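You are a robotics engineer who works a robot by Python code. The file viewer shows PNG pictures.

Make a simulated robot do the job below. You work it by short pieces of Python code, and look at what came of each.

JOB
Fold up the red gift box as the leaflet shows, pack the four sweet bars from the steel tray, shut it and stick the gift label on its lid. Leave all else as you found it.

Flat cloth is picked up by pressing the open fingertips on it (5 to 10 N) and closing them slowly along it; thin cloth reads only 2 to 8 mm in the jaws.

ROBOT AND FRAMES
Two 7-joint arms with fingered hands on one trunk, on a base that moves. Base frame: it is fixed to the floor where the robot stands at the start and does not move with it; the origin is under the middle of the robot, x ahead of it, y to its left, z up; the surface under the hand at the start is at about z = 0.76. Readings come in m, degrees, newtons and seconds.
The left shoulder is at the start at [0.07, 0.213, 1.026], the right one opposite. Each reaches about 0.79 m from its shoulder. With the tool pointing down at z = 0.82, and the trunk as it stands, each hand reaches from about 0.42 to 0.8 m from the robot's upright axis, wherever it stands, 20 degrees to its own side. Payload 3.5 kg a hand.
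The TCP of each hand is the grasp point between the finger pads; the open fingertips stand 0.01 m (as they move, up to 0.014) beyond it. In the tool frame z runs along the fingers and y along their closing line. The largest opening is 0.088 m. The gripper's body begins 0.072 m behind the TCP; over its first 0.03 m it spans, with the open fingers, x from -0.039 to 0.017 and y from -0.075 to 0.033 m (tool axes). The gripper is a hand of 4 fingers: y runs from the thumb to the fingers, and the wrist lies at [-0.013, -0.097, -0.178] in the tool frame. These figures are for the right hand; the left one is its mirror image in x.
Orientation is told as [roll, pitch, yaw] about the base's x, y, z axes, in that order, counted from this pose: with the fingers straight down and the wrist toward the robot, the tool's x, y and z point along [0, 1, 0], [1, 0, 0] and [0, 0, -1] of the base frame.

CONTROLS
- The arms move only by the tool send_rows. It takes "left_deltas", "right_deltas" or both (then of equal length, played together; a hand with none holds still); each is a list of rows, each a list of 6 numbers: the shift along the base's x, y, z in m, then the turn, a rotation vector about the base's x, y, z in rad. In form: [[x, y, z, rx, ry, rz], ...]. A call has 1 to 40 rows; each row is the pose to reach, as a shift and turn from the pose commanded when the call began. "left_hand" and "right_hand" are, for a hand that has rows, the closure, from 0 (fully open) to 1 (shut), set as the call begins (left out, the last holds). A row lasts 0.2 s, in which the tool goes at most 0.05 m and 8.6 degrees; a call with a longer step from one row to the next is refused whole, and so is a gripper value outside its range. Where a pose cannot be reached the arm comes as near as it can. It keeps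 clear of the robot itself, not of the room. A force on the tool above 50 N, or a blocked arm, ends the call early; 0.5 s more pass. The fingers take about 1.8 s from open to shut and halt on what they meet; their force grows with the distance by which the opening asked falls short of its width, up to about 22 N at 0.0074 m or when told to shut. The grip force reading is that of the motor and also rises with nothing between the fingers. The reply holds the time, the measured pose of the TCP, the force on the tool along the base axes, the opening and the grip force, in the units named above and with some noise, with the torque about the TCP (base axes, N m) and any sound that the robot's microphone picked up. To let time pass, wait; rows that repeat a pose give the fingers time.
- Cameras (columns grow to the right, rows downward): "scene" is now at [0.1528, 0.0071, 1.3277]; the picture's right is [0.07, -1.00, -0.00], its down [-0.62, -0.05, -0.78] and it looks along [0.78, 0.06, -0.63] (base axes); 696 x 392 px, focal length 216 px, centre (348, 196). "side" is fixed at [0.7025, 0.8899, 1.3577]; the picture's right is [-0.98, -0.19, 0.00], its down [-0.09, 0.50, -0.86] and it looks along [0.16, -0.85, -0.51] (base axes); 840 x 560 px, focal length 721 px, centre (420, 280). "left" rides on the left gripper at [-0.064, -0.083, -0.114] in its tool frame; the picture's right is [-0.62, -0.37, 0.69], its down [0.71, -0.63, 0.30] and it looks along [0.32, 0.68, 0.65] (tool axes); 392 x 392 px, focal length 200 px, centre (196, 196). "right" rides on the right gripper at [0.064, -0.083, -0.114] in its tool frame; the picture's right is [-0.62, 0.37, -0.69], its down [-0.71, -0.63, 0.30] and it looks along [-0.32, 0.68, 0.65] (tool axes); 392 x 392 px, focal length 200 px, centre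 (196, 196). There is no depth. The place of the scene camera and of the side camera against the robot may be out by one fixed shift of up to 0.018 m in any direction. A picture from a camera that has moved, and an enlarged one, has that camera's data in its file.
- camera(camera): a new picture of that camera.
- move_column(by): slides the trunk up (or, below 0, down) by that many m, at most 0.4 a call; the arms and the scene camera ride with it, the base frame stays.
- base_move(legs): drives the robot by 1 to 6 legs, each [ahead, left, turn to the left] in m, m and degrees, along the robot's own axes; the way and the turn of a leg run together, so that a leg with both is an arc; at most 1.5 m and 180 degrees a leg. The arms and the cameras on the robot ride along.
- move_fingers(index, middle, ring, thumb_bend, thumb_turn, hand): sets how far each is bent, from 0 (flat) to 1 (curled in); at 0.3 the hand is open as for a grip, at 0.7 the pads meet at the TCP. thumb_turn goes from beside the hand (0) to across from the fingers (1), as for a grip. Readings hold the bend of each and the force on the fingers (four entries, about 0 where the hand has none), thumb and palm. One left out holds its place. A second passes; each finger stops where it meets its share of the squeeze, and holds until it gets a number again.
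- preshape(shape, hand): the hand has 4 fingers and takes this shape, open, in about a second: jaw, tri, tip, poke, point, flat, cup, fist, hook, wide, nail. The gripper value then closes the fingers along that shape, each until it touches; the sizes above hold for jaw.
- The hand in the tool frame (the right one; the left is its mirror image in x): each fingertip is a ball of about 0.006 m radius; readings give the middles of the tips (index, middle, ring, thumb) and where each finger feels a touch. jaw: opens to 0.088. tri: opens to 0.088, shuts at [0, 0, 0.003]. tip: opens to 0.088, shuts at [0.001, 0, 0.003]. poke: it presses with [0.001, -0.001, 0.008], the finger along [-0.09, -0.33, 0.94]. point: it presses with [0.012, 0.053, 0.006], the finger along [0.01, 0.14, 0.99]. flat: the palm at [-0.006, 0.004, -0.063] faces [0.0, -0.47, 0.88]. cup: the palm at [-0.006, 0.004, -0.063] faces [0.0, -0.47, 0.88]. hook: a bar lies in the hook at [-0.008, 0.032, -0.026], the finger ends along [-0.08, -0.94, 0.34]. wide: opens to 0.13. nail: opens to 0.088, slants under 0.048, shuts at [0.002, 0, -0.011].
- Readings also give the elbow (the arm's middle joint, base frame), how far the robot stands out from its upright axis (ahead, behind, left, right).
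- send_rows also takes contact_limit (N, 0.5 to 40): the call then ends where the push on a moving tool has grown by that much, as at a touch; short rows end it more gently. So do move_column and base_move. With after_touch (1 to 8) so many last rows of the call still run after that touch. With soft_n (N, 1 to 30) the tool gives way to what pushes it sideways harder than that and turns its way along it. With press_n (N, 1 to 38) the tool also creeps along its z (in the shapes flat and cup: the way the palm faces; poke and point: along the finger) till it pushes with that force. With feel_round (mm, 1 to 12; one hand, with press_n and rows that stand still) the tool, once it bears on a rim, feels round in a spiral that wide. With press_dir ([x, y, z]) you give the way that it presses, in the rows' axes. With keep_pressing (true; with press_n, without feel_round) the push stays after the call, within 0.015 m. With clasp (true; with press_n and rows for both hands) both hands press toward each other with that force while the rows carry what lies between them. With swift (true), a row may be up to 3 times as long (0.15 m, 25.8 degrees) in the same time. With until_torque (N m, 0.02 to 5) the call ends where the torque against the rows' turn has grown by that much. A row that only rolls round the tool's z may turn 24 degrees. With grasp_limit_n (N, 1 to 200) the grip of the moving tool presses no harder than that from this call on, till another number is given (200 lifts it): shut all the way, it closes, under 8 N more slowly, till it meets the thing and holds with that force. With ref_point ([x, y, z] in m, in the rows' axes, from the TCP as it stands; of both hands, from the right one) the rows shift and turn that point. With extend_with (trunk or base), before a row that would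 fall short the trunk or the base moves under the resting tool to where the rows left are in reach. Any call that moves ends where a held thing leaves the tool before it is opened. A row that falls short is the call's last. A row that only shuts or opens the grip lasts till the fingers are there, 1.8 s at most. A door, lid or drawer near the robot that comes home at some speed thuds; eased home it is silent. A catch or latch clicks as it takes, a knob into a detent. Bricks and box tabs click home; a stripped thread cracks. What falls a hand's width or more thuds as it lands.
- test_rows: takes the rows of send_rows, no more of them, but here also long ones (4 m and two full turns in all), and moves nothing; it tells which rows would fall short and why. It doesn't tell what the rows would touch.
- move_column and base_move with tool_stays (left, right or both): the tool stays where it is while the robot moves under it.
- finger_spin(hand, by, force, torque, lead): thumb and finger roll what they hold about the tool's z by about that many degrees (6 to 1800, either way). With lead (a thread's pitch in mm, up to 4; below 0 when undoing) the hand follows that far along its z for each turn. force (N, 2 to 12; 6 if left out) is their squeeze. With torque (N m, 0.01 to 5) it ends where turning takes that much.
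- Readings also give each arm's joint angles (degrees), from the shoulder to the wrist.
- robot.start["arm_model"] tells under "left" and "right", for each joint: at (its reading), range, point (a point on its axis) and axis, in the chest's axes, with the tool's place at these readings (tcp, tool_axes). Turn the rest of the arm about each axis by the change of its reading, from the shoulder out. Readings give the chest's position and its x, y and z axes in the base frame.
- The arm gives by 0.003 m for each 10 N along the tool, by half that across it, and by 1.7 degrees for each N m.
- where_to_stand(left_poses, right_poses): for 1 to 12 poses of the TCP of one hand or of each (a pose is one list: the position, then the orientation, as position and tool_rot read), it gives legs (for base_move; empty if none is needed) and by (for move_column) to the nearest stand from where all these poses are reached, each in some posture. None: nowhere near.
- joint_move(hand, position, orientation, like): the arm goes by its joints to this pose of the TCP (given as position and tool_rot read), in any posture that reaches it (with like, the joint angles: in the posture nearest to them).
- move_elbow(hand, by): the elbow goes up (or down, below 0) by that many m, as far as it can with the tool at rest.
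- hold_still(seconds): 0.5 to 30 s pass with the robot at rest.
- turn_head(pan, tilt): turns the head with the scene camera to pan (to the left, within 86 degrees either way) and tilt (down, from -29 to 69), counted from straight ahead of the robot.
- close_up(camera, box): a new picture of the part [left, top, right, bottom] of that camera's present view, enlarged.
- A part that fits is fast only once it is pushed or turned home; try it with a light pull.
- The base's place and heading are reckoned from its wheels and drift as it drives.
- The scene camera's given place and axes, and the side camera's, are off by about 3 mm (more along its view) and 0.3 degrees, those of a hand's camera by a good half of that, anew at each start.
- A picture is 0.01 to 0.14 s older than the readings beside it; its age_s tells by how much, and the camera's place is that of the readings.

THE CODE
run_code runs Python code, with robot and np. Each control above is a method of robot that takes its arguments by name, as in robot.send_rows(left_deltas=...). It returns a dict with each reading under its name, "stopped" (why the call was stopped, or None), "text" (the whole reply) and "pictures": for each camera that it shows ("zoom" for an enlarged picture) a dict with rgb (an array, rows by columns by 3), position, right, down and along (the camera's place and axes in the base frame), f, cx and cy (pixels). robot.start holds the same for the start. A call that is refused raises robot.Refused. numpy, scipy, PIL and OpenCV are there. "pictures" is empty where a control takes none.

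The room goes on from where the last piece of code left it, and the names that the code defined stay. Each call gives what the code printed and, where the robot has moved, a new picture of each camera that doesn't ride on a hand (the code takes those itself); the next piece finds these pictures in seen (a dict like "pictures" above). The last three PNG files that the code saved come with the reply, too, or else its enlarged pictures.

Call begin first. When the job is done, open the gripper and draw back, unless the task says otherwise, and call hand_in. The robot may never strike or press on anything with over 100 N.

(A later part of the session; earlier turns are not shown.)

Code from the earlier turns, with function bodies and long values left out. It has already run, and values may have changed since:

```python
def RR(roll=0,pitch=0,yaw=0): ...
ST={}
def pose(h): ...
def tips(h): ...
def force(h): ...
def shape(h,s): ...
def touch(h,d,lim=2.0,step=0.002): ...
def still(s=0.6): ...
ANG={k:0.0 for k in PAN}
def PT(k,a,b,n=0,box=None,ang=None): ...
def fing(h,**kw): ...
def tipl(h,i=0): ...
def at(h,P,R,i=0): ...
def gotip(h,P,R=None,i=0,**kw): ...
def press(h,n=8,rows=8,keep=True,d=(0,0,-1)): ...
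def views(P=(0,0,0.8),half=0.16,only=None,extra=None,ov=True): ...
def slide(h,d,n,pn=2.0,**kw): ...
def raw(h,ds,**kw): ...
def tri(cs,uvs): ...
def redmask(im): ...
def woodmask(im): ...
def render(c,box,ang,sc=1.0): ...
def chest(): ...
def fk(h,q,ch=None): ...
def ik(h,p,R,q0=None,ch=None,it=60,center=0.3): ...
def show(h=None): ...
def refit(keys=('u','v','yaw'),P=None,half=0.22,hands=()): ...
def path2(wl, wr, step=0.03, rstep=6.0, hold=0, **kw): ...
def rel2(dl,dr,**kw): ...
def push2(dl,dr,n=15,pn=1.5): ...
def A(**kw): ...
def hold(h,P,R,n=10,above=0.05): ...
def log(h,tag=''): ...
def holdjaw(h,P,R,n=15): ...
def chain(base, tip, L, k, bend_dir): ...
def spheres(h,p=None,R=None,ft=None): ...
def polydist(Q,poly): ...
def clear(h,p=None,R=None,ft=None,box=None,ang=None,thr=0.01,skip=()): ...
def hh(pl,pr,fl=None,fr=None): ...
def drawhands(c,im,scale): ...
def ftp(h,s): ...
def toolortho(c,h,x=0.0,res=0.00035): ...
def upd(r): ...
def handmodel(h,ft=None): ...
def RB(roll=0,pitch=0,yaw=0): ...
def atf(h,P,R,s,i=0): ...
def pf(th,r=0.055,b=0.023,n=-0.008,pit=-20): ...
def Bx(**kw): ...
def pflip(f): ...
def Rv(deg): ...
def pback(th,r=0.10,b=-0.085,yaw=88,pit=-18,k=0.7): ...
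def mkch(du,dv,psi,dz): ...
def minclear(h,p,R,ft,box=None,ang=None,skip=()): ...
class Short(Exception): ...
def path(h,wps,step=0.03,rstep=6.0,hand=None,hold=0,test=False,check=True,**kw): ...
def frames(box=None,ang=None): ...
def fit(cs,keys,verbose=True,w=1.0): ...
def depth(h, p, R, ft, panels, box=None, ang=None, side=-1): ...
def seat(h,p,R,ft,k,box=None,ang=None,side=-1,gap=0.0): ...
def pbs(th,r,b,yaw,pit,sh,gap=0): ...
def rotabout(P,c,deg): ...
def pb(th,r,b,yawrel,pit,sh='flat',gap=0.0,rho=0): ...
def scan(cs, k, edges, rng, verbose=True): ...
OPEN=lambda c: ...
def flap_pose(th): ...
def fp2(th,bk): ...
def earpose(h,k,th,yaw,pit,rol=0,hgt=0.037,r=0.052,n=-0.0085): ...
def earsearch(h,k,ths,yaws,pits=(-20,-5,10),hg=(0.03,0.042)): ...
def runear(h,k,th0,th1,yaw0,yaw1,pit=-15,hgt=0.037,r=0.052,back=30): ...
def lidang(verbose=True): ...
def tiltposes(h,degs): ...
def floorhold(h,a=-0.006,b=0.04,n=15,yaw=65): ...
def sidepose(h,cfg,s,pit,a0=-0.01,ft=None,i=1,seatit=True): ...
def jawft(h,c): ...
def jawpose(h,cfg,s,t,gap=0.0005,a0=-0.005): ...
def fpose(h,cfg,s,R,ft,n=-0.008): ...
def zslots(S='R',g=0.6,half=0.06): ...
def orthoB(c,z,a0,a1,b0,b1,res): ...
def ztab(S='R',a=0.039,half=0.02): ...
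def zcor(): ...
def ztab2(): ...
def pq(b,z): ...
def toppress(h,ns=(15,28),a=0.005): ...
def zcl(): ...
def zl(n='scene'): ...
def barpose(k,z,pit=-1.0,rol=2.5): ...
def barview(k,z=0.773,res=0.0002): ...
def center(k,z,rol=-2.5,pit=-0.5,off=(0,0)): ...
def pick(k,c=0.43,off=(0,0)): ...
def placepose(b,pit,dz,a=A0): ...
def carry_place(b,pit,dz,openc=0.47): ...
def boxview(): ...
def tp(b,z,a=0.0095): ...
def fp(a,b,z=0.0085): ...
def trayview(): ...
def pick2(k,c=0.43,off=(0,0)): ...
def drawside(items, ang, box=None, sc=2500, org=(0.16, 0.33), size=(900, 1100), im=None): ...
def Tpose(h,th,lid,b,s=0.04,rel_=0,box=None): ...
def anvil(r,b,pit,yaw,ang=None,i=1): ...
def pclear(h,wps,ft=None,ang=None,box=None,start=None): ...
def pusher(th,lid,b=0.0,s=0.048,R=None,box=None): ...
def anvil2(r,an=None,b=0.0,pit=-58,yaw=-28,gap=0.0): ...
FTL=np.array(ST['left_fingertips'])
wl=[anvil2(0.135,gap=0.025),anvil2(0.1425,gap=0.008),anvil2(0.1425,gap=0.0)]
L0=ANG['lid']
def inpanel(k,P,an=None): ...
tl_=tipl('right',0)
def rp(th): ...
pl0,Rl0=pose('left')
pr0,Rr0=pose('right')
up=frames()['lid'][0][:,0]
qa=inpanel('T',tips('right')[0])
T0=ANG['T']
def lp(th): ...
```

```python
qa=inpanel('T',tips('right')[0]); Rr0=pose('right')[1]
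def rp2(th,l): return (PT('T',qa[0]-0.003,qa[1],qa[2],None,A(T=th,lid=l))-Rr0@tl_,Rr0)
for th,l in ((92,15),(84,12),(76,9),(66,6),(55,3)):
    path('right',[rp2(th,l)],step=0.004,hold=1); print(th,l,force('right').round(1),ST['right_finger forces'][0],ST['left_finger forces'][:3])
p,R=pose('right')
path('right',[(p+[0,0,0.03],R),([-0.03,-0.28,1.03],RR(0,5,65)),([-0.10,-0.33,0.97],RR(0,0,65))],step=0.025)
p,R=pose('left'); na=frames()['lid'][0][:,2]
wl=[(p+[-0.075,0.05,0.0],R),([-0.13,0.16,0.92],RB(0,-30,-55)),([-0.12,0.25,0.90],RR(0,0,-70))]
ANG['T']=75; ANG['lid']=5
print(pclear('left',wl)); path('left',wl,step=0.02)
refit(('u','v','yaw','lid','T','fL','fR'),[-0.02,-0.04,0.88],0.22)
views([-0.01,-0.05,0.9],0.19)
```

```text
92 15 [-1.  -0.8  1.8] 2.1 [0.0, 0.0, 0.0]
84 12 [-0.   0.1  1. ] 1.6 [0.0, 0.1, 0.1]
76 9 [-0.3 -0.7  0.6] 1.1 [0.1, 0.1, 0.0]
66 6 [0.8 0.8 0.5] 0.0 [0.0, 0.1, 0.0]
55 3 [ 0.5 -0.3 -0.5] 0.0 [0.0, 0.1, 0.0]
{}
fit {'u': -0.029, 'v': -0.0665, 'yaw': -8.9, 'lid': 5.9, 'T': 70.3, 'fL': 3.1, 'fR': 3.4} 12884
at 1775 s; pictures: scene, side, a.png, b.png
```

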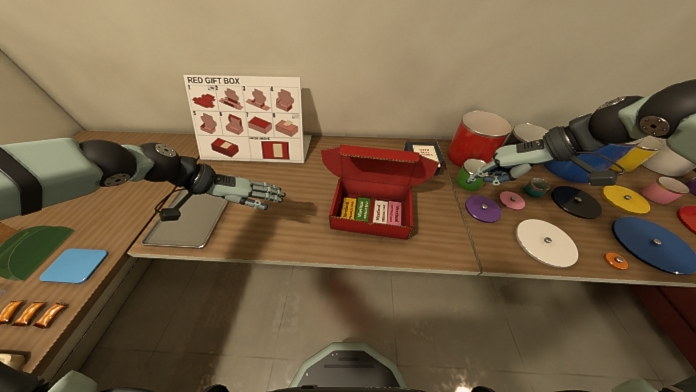

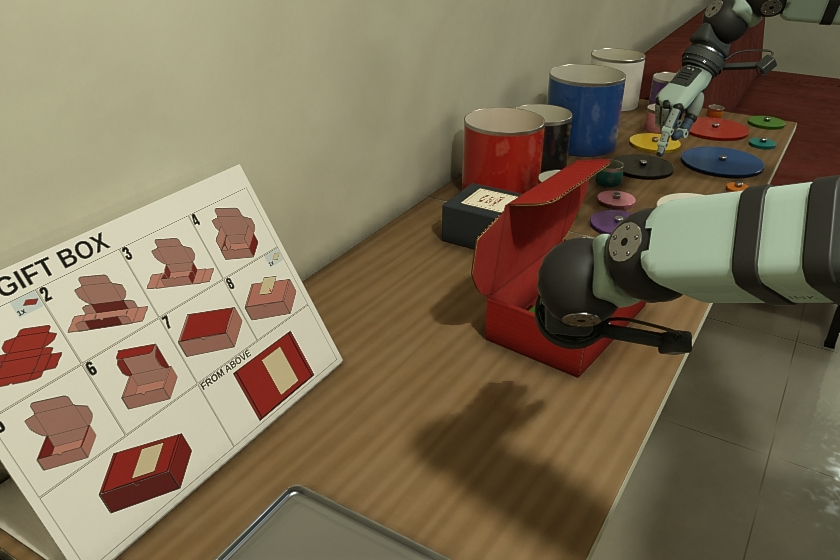

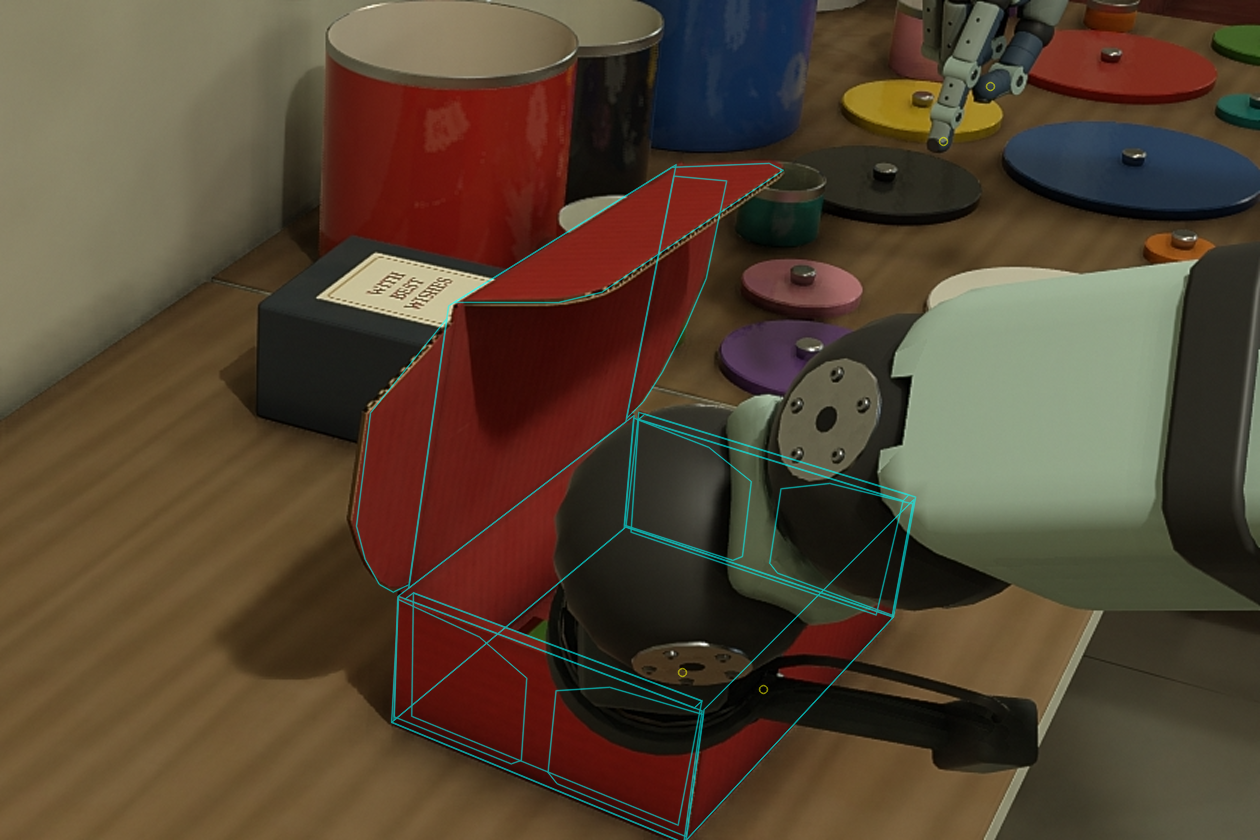

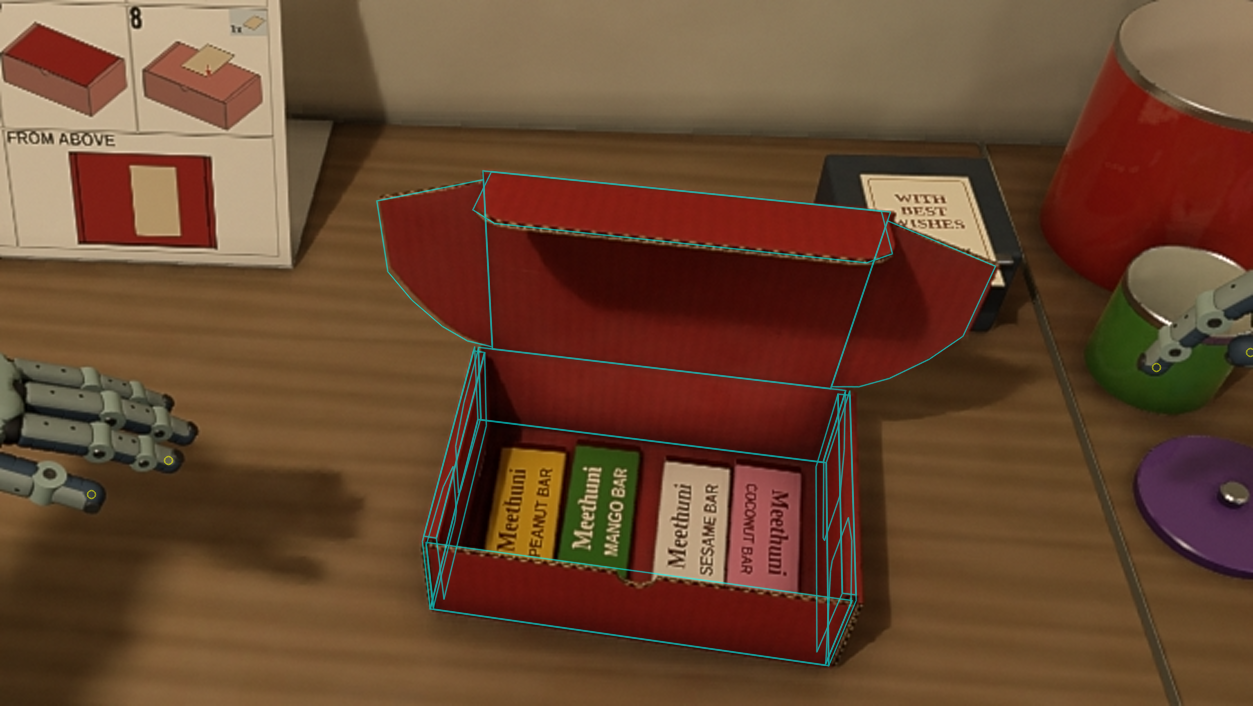

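```python
ANG['fL']=-2; ANG['fR']=1
shape('right','flat'); shape('left','point'); still(1.0)
def wallhold(h,n=12,a=-0.015):
    sg=-1 if h=='right' else 1
    P_=at(h,PT('floor',a,sg*(0.111-0.024),0.0725+0.0065),RB(0,-21,-90*sg),1)
    w=[(P_[0]+[0,sg*0.05,0.05],P_[1]),(P_[0]+[0,0,0.02],P_[1]),(P_[0]+[0,0,0.002],P_[1])]
    c=pclear(h,w); print('hold path',c)
    if min([v[1] for v in c.values()]+[9])<2: return False
    path(h,w,step=0.015)
    touch(h,[0,0,-0.018],2.5,0.001); press(h,n,8,keep=True); log(h,'hold'); return True
def flappose(h,th,d=0.046,r=0.092,pit=-30,dy=0,an=None):
    s=1 if h=='left' else -1; k='fL' if s>0 else 'fR'; an=dict(an or ANG); an[k]=th
    R=RB(0,pit,-s*(90+dy)); ft=np.array(ST[h+'_fingertips'])
    p=PT(k,0.1425+r,s*(0.1045+d),-0.009,None,an)-R@ft[0]
    return seat(h,p,R,ft,k,None,an,side=-1)+(an,)
q=None
for th in (0,15,30,50,75,98):
    p,R,an=flappose('left',th,dy=np.interp(th,[0,50],[0,-15])); q,e,er,m=ik('left',p,R,q)
    print(th,round(e,4),round(m),depth('left',p,R,None,['fL'],None,an),clear('left',p,R,None,None,an,thr=0.02,skip=('i3','i2')))
wallhold('right')
views([-0.01,-0.05,0.88],0.22)
```

```text
0 0.0377 5 {'fL': (0.0, 'i3', 0.234, 0.15)} {'fL': ('i1', 5)}
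15 0.0159 5 {'fL': (-0.0, 'i3', 0.235, 0.15)} {'fL': ('i1', 8)}
30 0.0 28 {'fL': (-0.0, 'i3', 0.235, 0.15)} {'fL': ('i1', 10)}
50 0.0 53 {'fL': (-0.0, 'i3', 0.234, 0.15)} {'fL': ('i1', 14)}
75 0.0 54 {'fL': (-0.0, 'i3', 0.235, 0.15)} {'fL': ('i1', 19)}
98 0.0 53 {'fL': (-0.0, 'i3', 0.234, 0.15)} {}
hold path {'PR': ('i3', 10), 'IR': ('i3', 11)}
stopped: stopped in row 17 (right hand): the force on the tool changed by as much as was asked; the
hold F [ 0.1  2.3 11. ] ff [7.3, 0.1, 3.8, 0.0, 0.1, 0.0] hold [-0.7 -1.1  0.3]
at 1788 s; pictures: scene, side, a.png, b.png
```

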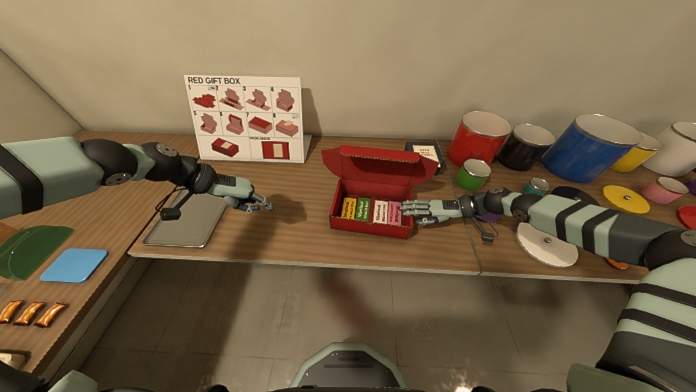

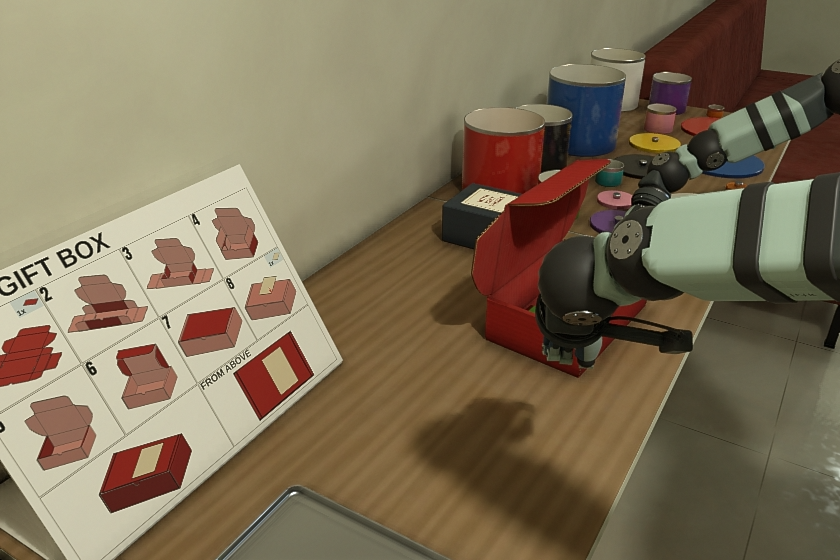

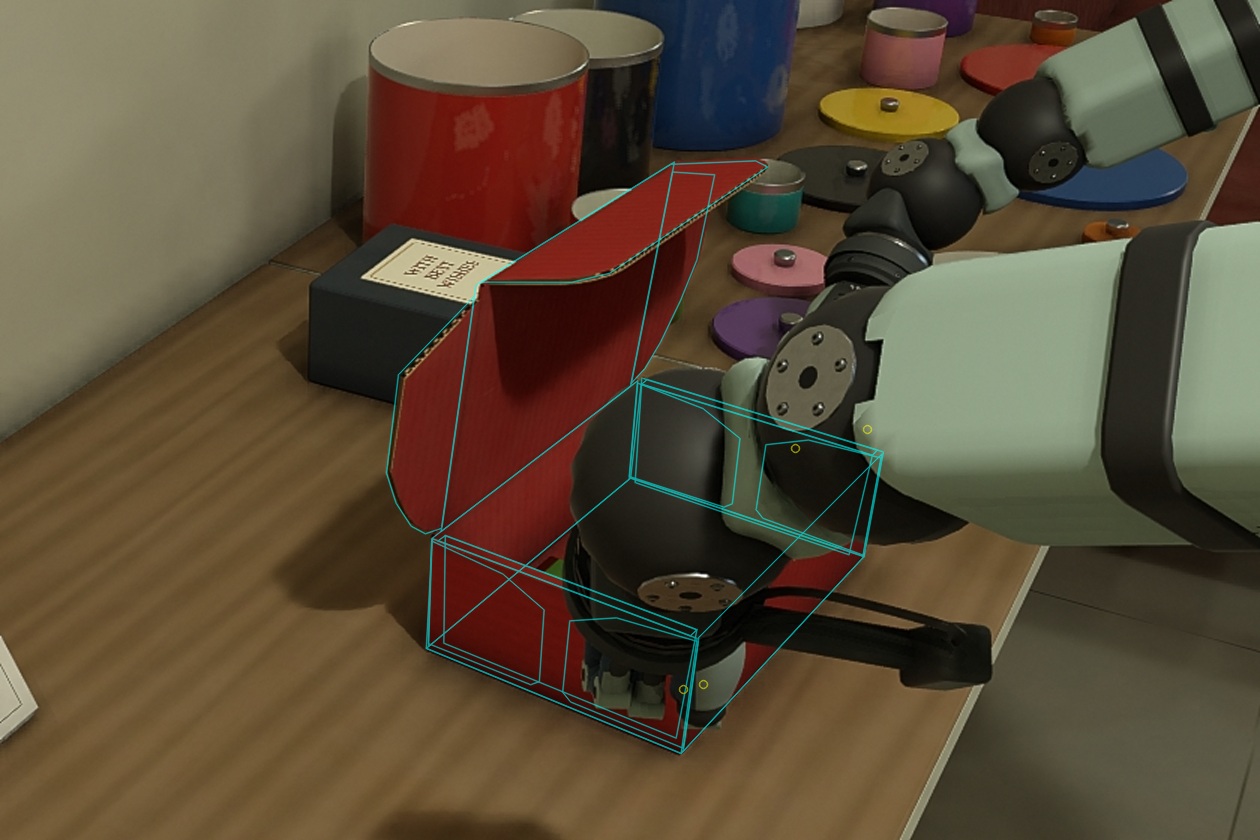

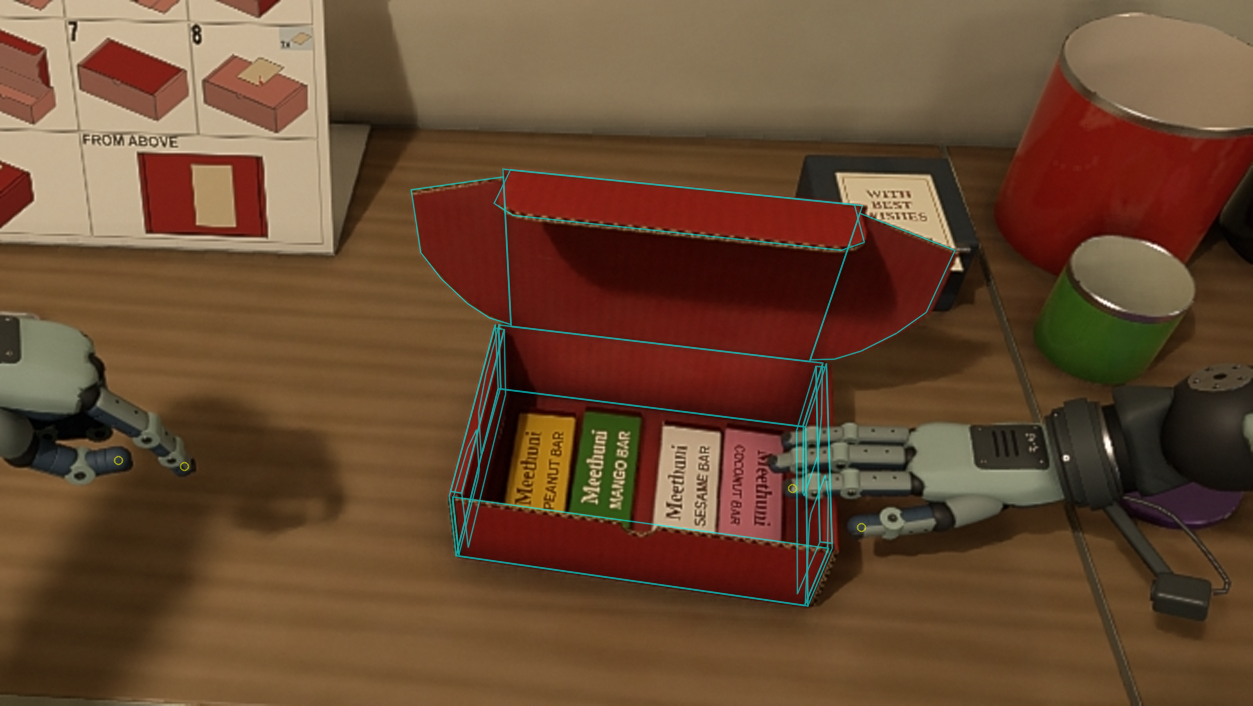

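```python
for pit,dy,r in ((5,-25,0.108),(0,-25,0.108),(-10,-20,0.105),(-15,-25,0.105),(5,-35,0.11),(-25,-20,0.10)):
    q=None
    for th in (-8,20,98):
        p,R,an=flappose('left',th,r=r,pit=pit,dy=dy); q,e,er,m=ik('left',p,R,q)
        print(pit,dy,th,round(e,4),round(m),depth('left',p,R,None,['fL'],None,an),clear('left',p,R,None,None,an,thr=0.012,skip=('i3','i2')))
```

```text
5 -25 -8 0.0 31 {'fL': (0.0, 'i3', 0.25, 0.15)} {'fL': ('t3', 11)}
5 -25 20 0.0 35 {'fL': (0.0, 'i3', 0.25, 0.15)} {'fL': ('t3', 12)}
5 -25 98 0.0 39 {'fL': (-0.0, 'i2', 0.264, 0.148)} {'T': ('i1', 11)}
0 -25 -8 0.0 35 {'fL': (0.0, 'i3', 0.25, 0.15)} {'fL': ('t3', 11)}
0 -25 20 0.0 39 {'fL': (0.0, 'i3', 0.25, 0.15)} {'fL': ('t3', 11)}
0 -25 98 0.0 42 {'fL': (0.0, 'i2', 0.264, 0.149)} {}
-10 -20 -8 0.0 36 {'fL': (-0.0, 'i3', 0.247, 0.15)} {'fL': ('t3', 9)}
-10 -20 20 0.0 44 {'fL': (0.0, 'i3', 0.247, 0.15)} {'fL': ('t3', 11)}
-10 -20 98 0.0 46 {'fL': (0.0, 'i3', 0.247, 0.15)} {}
-15 -25 -8 0.0 46 {'fL': (-0.0, 'i2', 0.261, 0.153)} {'fL': ('t3', 10)}
-15 -25 20 0.0 49 {'fL': (-0.0, 'i3', 0.247, 0.15)} {'fL': ('t3', 11)}
-15 -25 98 0.0 47 {'fL': (-0.0, 'i3', 0.247, 0.15)} {}
5 -35 -8 0.0 35 {'fL': (-0.0, 'i3', 0.253, 0.15)} {}
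5 -35 20 0.0 39 {'fL': (0.0, 'i3', 0.253, 0.15)} {}
5 -35 98 0.0 43 {'fL': (0.0, 'i2', 0.266, 0.148)} {'T': ('i1', 9)}
-25 -20 -8 0.0 36 {'fL': (-0.0, 'i2', 0.261, 0.16)} {'fL': ('i1', 5)}
-25 -20 20 0.0 50 {'fL': (0.0, 'i3', 0.242, 0.15)} {'fL': ('i1', 8)}
-25 -20 98 0.0 53 {'fL': (-0.0, 'i3', 0.242, 0.15)} {}
at 1788 s; pictures: none, as the robot has not moved
```

```python
def fpz(h,th,**k): 
    kw=dict(d=0.044,r=0.102,pit=-15,dy=-25); kw.update(k); return flappose(h,th,**kw)[:2]
h='left'; na=frames()['lid'][0][:,2]; bl=frames()['floor'][0][:,1]
p,R=fpz(h,-12)
w=[(p+bl*0.07+[-0.03,0,0.03],R),(p+bl*0.04+[0,0,0.02],R),(p,R)]
c=pclear(h,w); print(c)
if min([v[1] for v in c.values()]+[9])>=3:
    path(h,w,step=0.02)
    for th in (15,35,55,75,90):
        path(h,[fpz(h,t) for t in (th-10,th)],step=0.004,hold=2); print(th,force(h).round(1),ST[h+'_finger forces'][0],force('right').round(1))
    ANG['fL']=88
    refit(('u','v','yaw','lid','fL'),[-0.02,-0.04,0.88],0.22)
views([-0.01,-0.05,0.88],0.19)
```

```text
{'fL': ('t3', 2)}
at 1788 s; pictures: a.png, b.png
```

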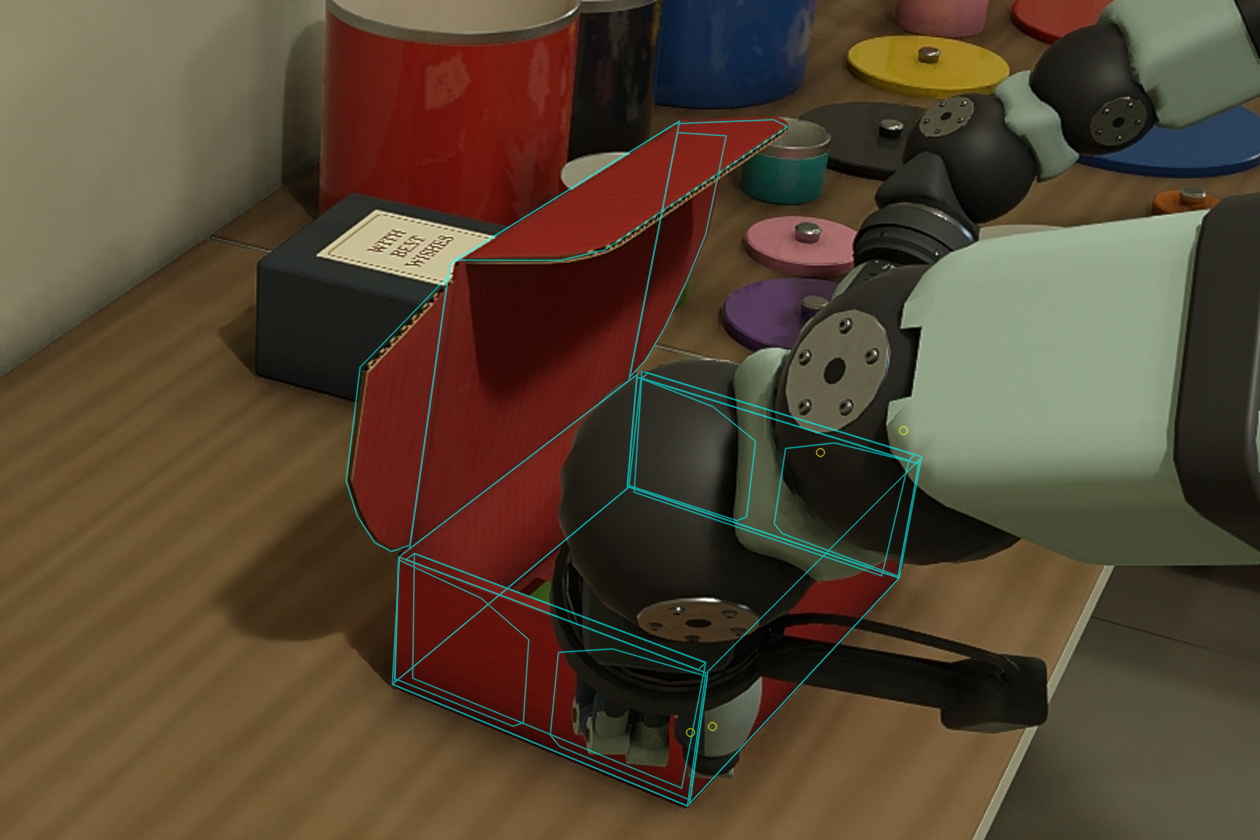

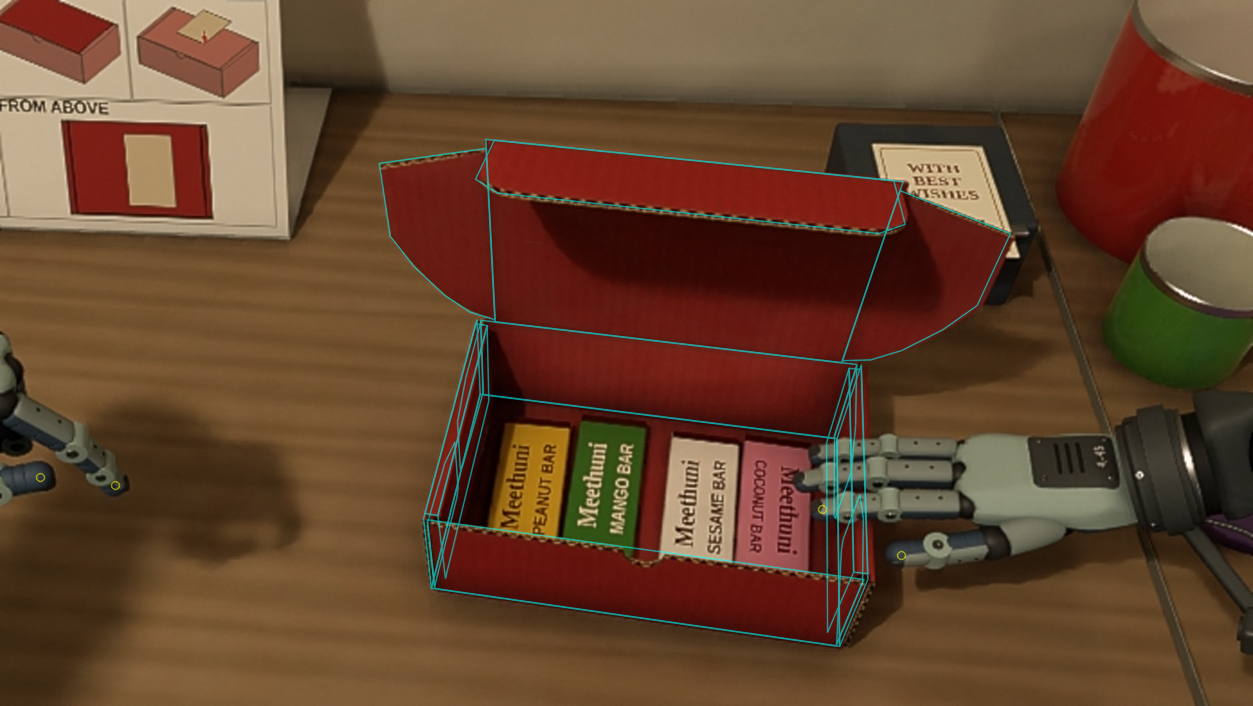

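```python
def fpz(h,th,**k): 
    kw=dict(d=0.045,r=0.107,pit=-12,dy=-23); kw.update(k); return flappose(h,th,**kw)[:2]
def foldflap(h,end=90):
    s=1 if h=='left' else -1; o='right' if s>0 else 'left'; k='fL' if s>0 else 'fR'; bl=frames()['floor'][0][:,1]*s
    p,R=fpz(h,-12)
    w=[(p+bl*0.07+[-0.03,0,0.03],R),(p+bl*0.04+[0,0,0.02],R),(p,R)]
    c=pclear(h,w); print(c)
    if min([v[1] for v in c.values()]+[9])<3: return False
    path(h,w,step=0.02)
    for th in (15,35,55,75,end):
        path(h,[fpz(h,t) for t in (th-10,th)],step=0.004,hold=2); print(th,force(h).round(1),ST[h+'_finger forces'][0],force(o).round(1))
    ANG[k]=end-2
    refit(('u','v','yaw','lid',k),[-0.02,-0.04,0.88],0.22); return True
foldflap('left')
views([-0.01,-0.05,0.88],0.19)
```

```text
{'fL': ('t3', 5)}
15 [ 0.6  0.5 -0.4] 0.4 [ 0.7  2.1 12.5]
35 [2.  1.4 0. ] 1.5 [-0.6  2.2 11.5]
55 [ 0.7 -0.2  0.4] 1.0 [-0.6  0.5  6.8]
75 [1.7 0.7 0.9] 1.6 [ 0.7  0.4 12.1]
90 [2.2 2.1 1.9] 1.7 [-0.3  2.  14.4]
fit {'u': -0.0336, 'v': -0.0673, 'yaw': -6.7, 'lid': 25.5, 'fL': 73.0} 8137
at 1801 s; pictures: scene, side, a.png, b.png
```

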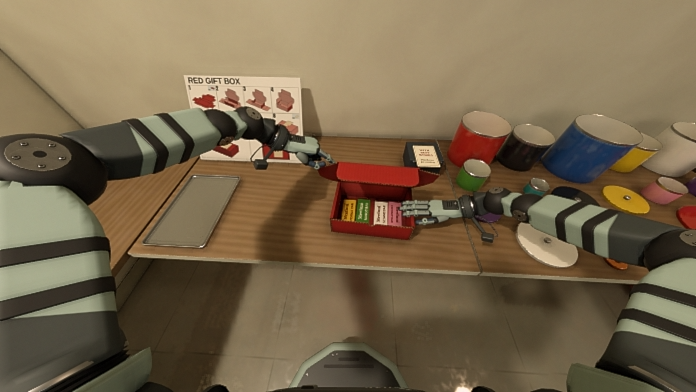

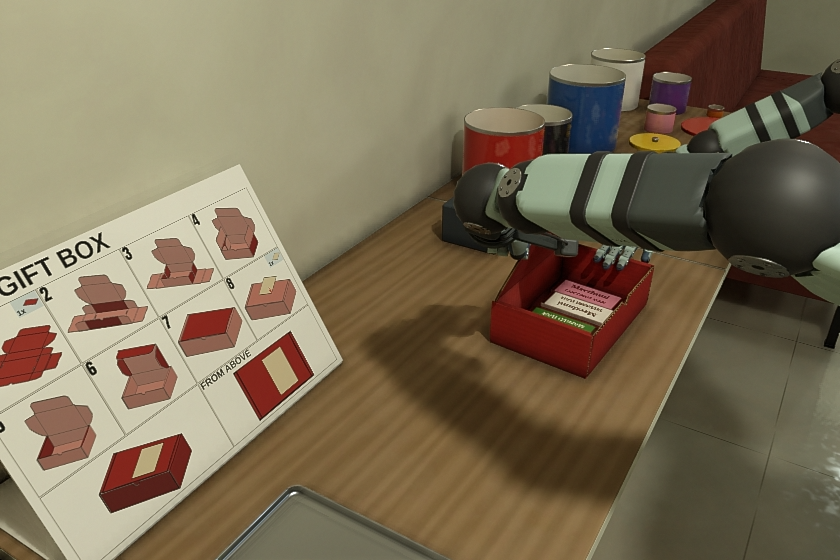

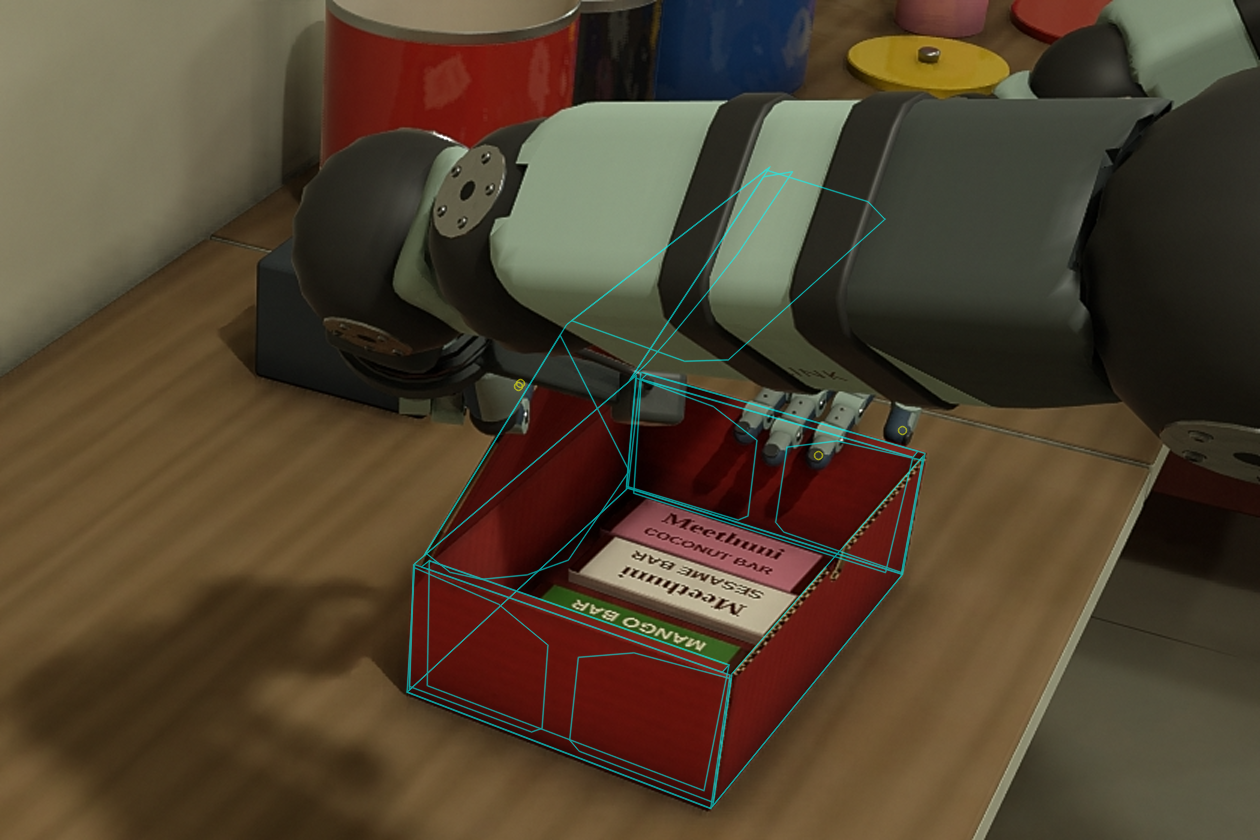

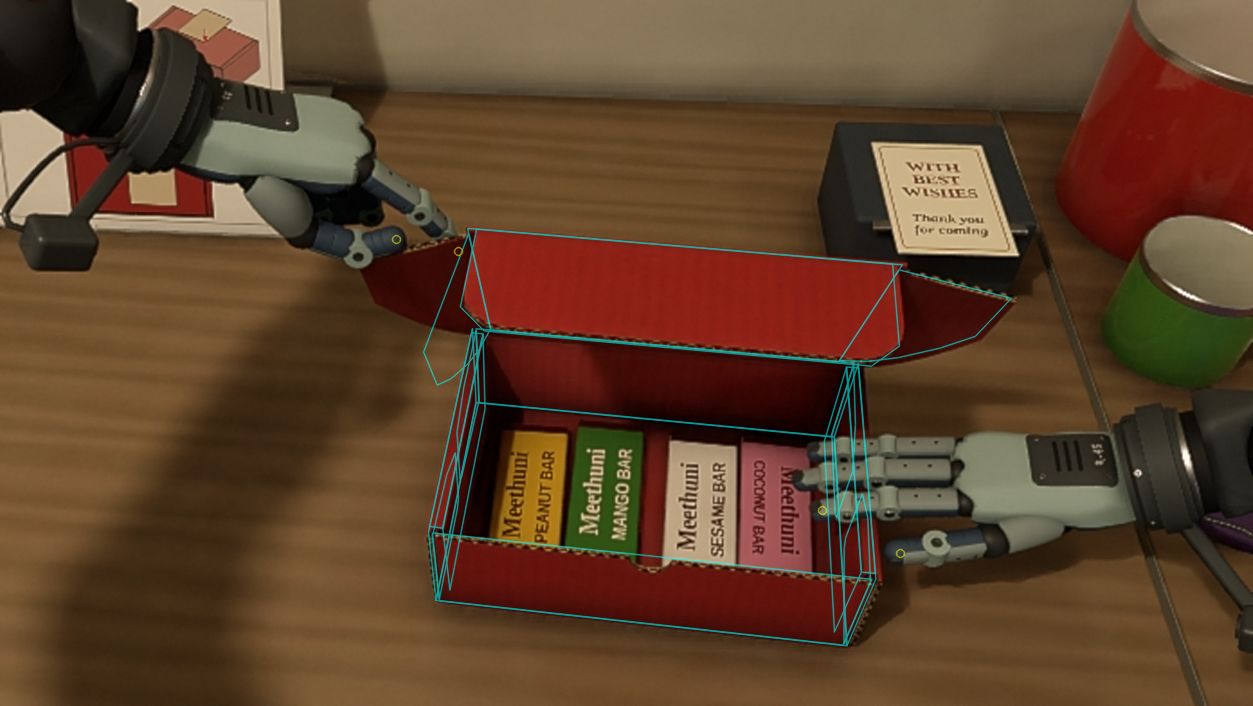

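```python
h='left'; p,R=pose(h); ab=frames()['floor'][0]
path(h,[(p+ab[:,0]*0.04+ab[:,1]*0.012+[0,0,0.004],R)],step=0.005,hold=2); print(force(h).round(1))
p,R=pose(h); path(h,[(p+ab[:,1]*0.08+[0,0,0.01],R),([-0.12,0.27,0.90],RR(0,-10,-70))],step=0.02)
raw('right',[[0,0,0.003*i] for i in range(1,12)])
ANG['fL']=2; ANG['lid']=14
refit(('u','v','yaw','lid','fL','T'),[-0.02,-0.04,0.88],0.22)
def crosshold_pose(h,a=-0.035,yaw=72):
    s=1 if h=='right' else -1
    return at(h,PT('floor',a,s*(0.111+0.022),0.0725+0.0065),RB(0,-21,yaw*s),1)
for yaw in (65,75,85):
    P_=crosshold_pose('right',yaw=yaw); print(yaw,ik('right',*P_)[1:],clear('right',P_[0]-[0,0,0.008],P_[1],thr=0.03))
views([-0.01,-0.05,0.88],0.19)
```

```text
[ 0.6  0.2 -0.2]
fit {'u': -0.0342, 'v': -0.0694, 'yaw': -7.3, 'lid': 13.1, 'fL': 10.5, 'T': 67.2} 11583
65 (np.float64(1.727269835930624e-16), np.float64(6.671627352210666e-15), np.float64(28.34139775710753)) {'F': ('i2', 11), 'eBL': ('r3', 28), 'eFL': ('r3', 8), 'SL': ('r3', -3), 'PL': ('r3', -3), 'IL': ('r3', 4)}
75 (np.float64(4.2717565595928875e-17), np.float64(1.3368054430238396e-14), np.float64(35.90416638621778)) {'F': ('t1', 3), 'eBL': ('r3', 27), 'eFL': ('i3', 7), 'SL': ('r3', -1), 'PL': ('r3', 0), 'IL': ('r3', 6)}
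85 (np.float64(2.7677538881625083e-16), np.float64(2.477652658436289e-14), np.float64(45.337823757556464)) {'F': ('t2', 3), 'eBL': ('r3', 26), 'eFL': ('i3', 5), 'SL': ('i3', 0), 'PL': ('i3', -1), 'IL': ('i2', 5)}
at 1811 s; pictures: scene, side, a.png, b.png
```

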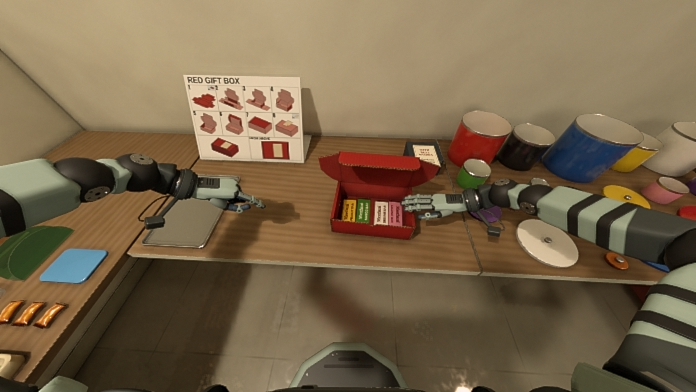

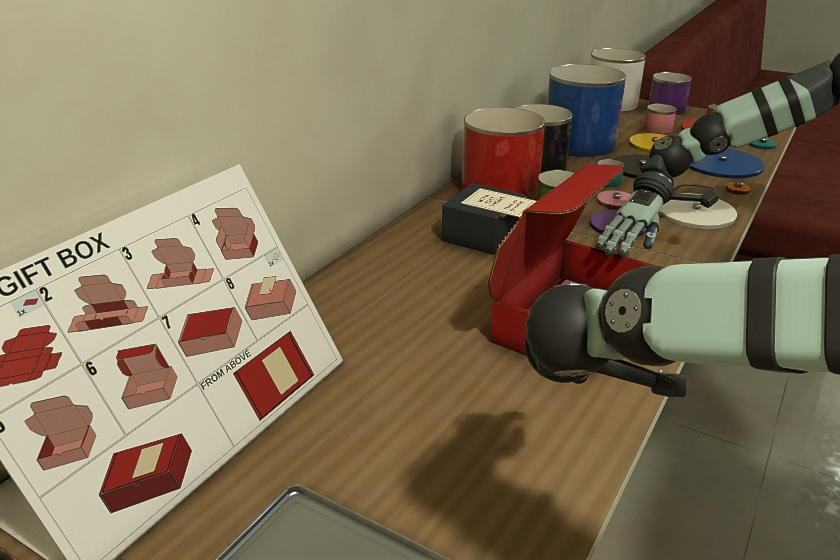

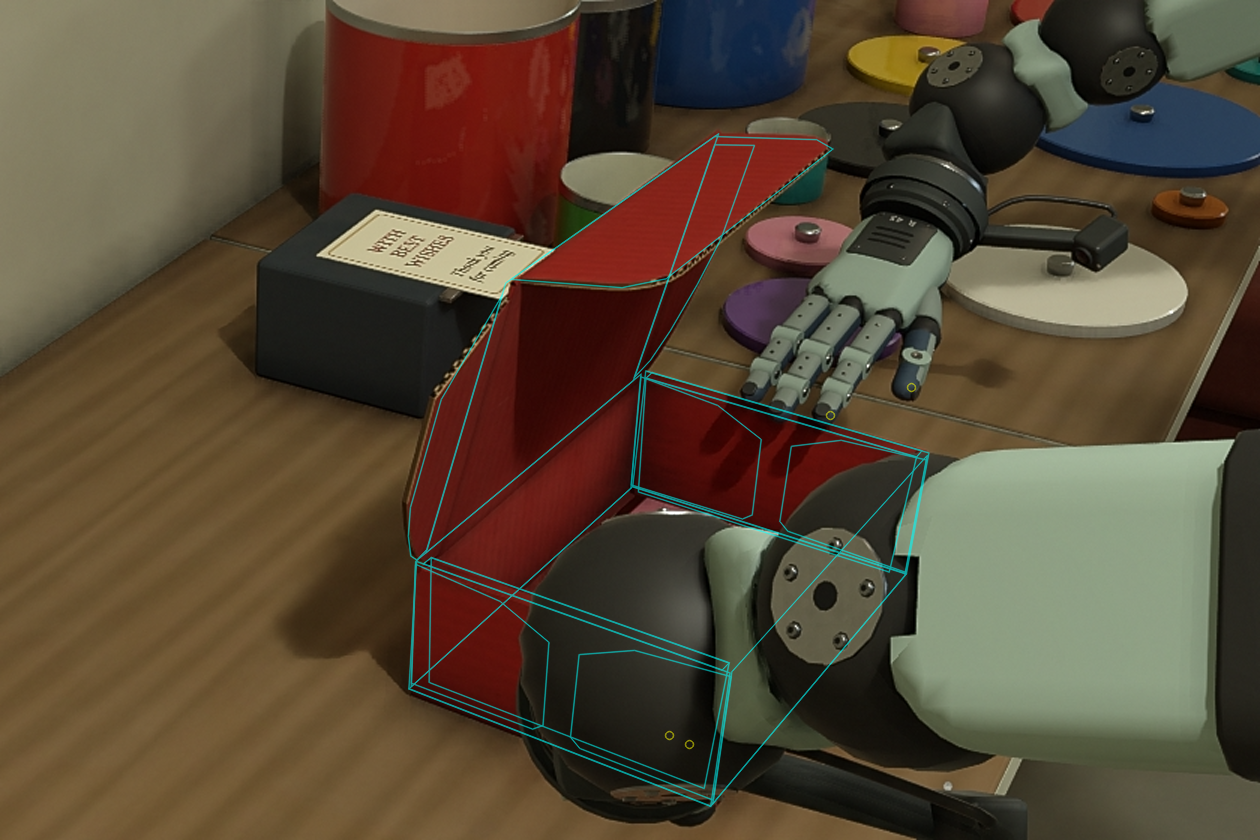

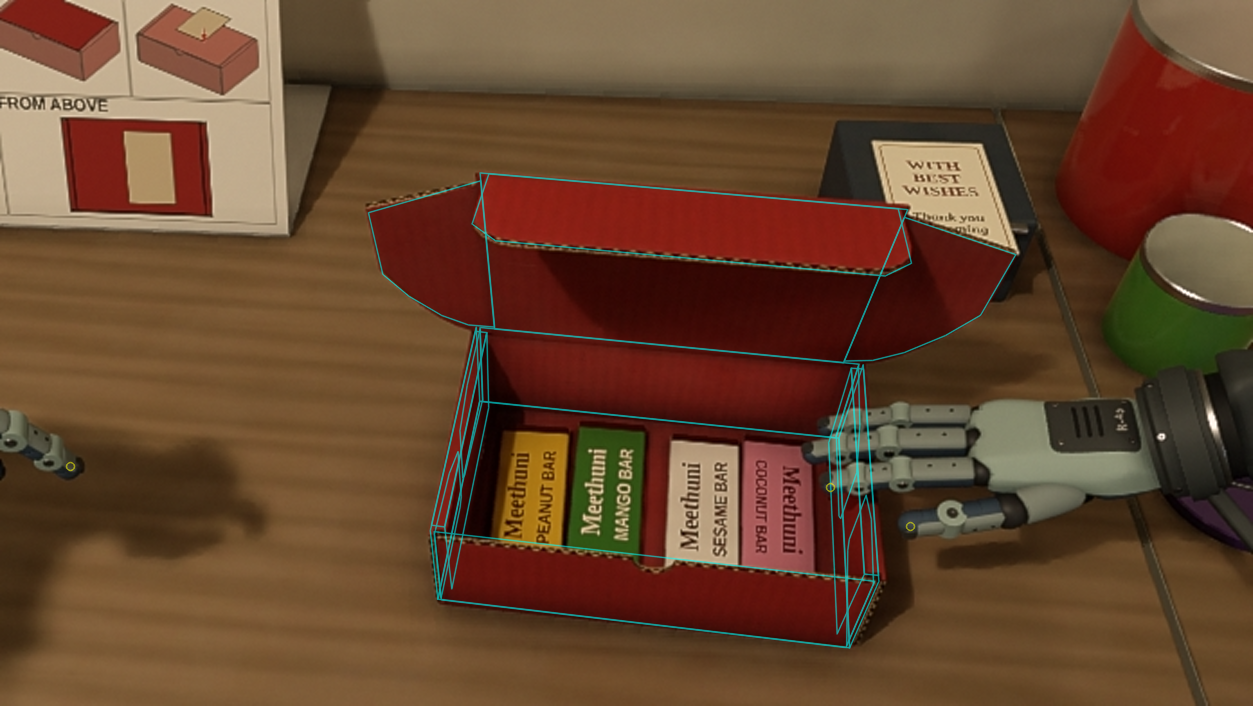

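```python
ANG['fL']=5; ANG['T']=70
def crosshold(h,n=18,a=-0.018,yaw=80):
    s=1 if h=='right' else -1
    P_=crosshold_pose(h,a,yaw); bl=frames()['floor'][0][:,1]*s; al=frames()['floor'][0][:,0]
    w=[(P_[0]-bl*0.17-al*0.03+[0,0,0.022],P_[1]),(P_[0]-bl*0.03+[0,0,0.014],P_[1]),(P_[0]+[0,0,0.012],P_[1]),(P_[0]+[0,0,0.002],P_[1])]
    c=pclear(h,w); print('hold path',c,clear(h,P_[0]-[0,0,0.008],P_[1],thr=0.03))
    if min([v[1] for v in c.values()]+[9])<3: return False
    path(h,w,step=0.015)
    touch(h,[0,0,-0.018],2.5,0.001); press(h,n,8,keep=True); log(h,'hold'); return True
ok=crosshold('right')
def backpose(h,lid,d=0.012,r=0.112,gap=0):
    s=1 if h=='left' else -1; k='fL' if s>0 else 'fR'; an=A(lid=lid)
    R=RB(0,-30,-s*50); ft=np.array(ST[h+'_fingertips'])
    p=PT(k,0.1425+r,s*(0.1045+d),0.006+gap,None,an)-R@ft[0]
    return p,R,an
for l in (13,0,-12):
    p,R,an=backpose('left',l); print(l,ik('left',p,R)[1:],clear('left',p,R,None,None,an,thr=0.015,skip=('i3',)),hh((p,R),pose('right')))
views([-0.01,-0.05,0.88],0.19)
```

```text
hold path {'SL': ('r3', 8), 'PL': ('r3', 7)} {'F': ('t3', 4), 'eBL': ('r3', 16), 'eFL': ('i3', 7), 'SL': ('r3', 0), 'PL': ('i3', 1), 'IL': ('i2', 6)}
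stopped: stopped in row 17 (right hand): the force on the tool changed by as much as was asked; the
hold F [-1.4  0.1 17.8] ff [6.8, 2.7, 8.2, 0.0, 0.0, 0.0] hold [ 0.1 -0.4  0.1]
13 (np.float64(4.722049857603902e-16), np.float64(2.4567562413734983e-14), np.float64(48.6474088073373)) {'lid': ('i2', 12), 'fL': ('i2', 1)} ('t2', 'r2', 90)
0 (np.float64(2.254873622441467e-16), np.float64(8.165492279965843e-15), np.float64(54.737509739425064)) {'lid': ('i2', 14), 'fL': ('i2', 3)} ('t2', 'r2', 100)
-12 (np.float64(2.2473876566261383e-16), np.float64(2.3744065126331103e-14), np.float64(57.05457903277299)) {'fL': ('i2', 6)} ('t2', 'r2', 109)
at 1822 s; pictures: scene, side, a.png, b.png
```

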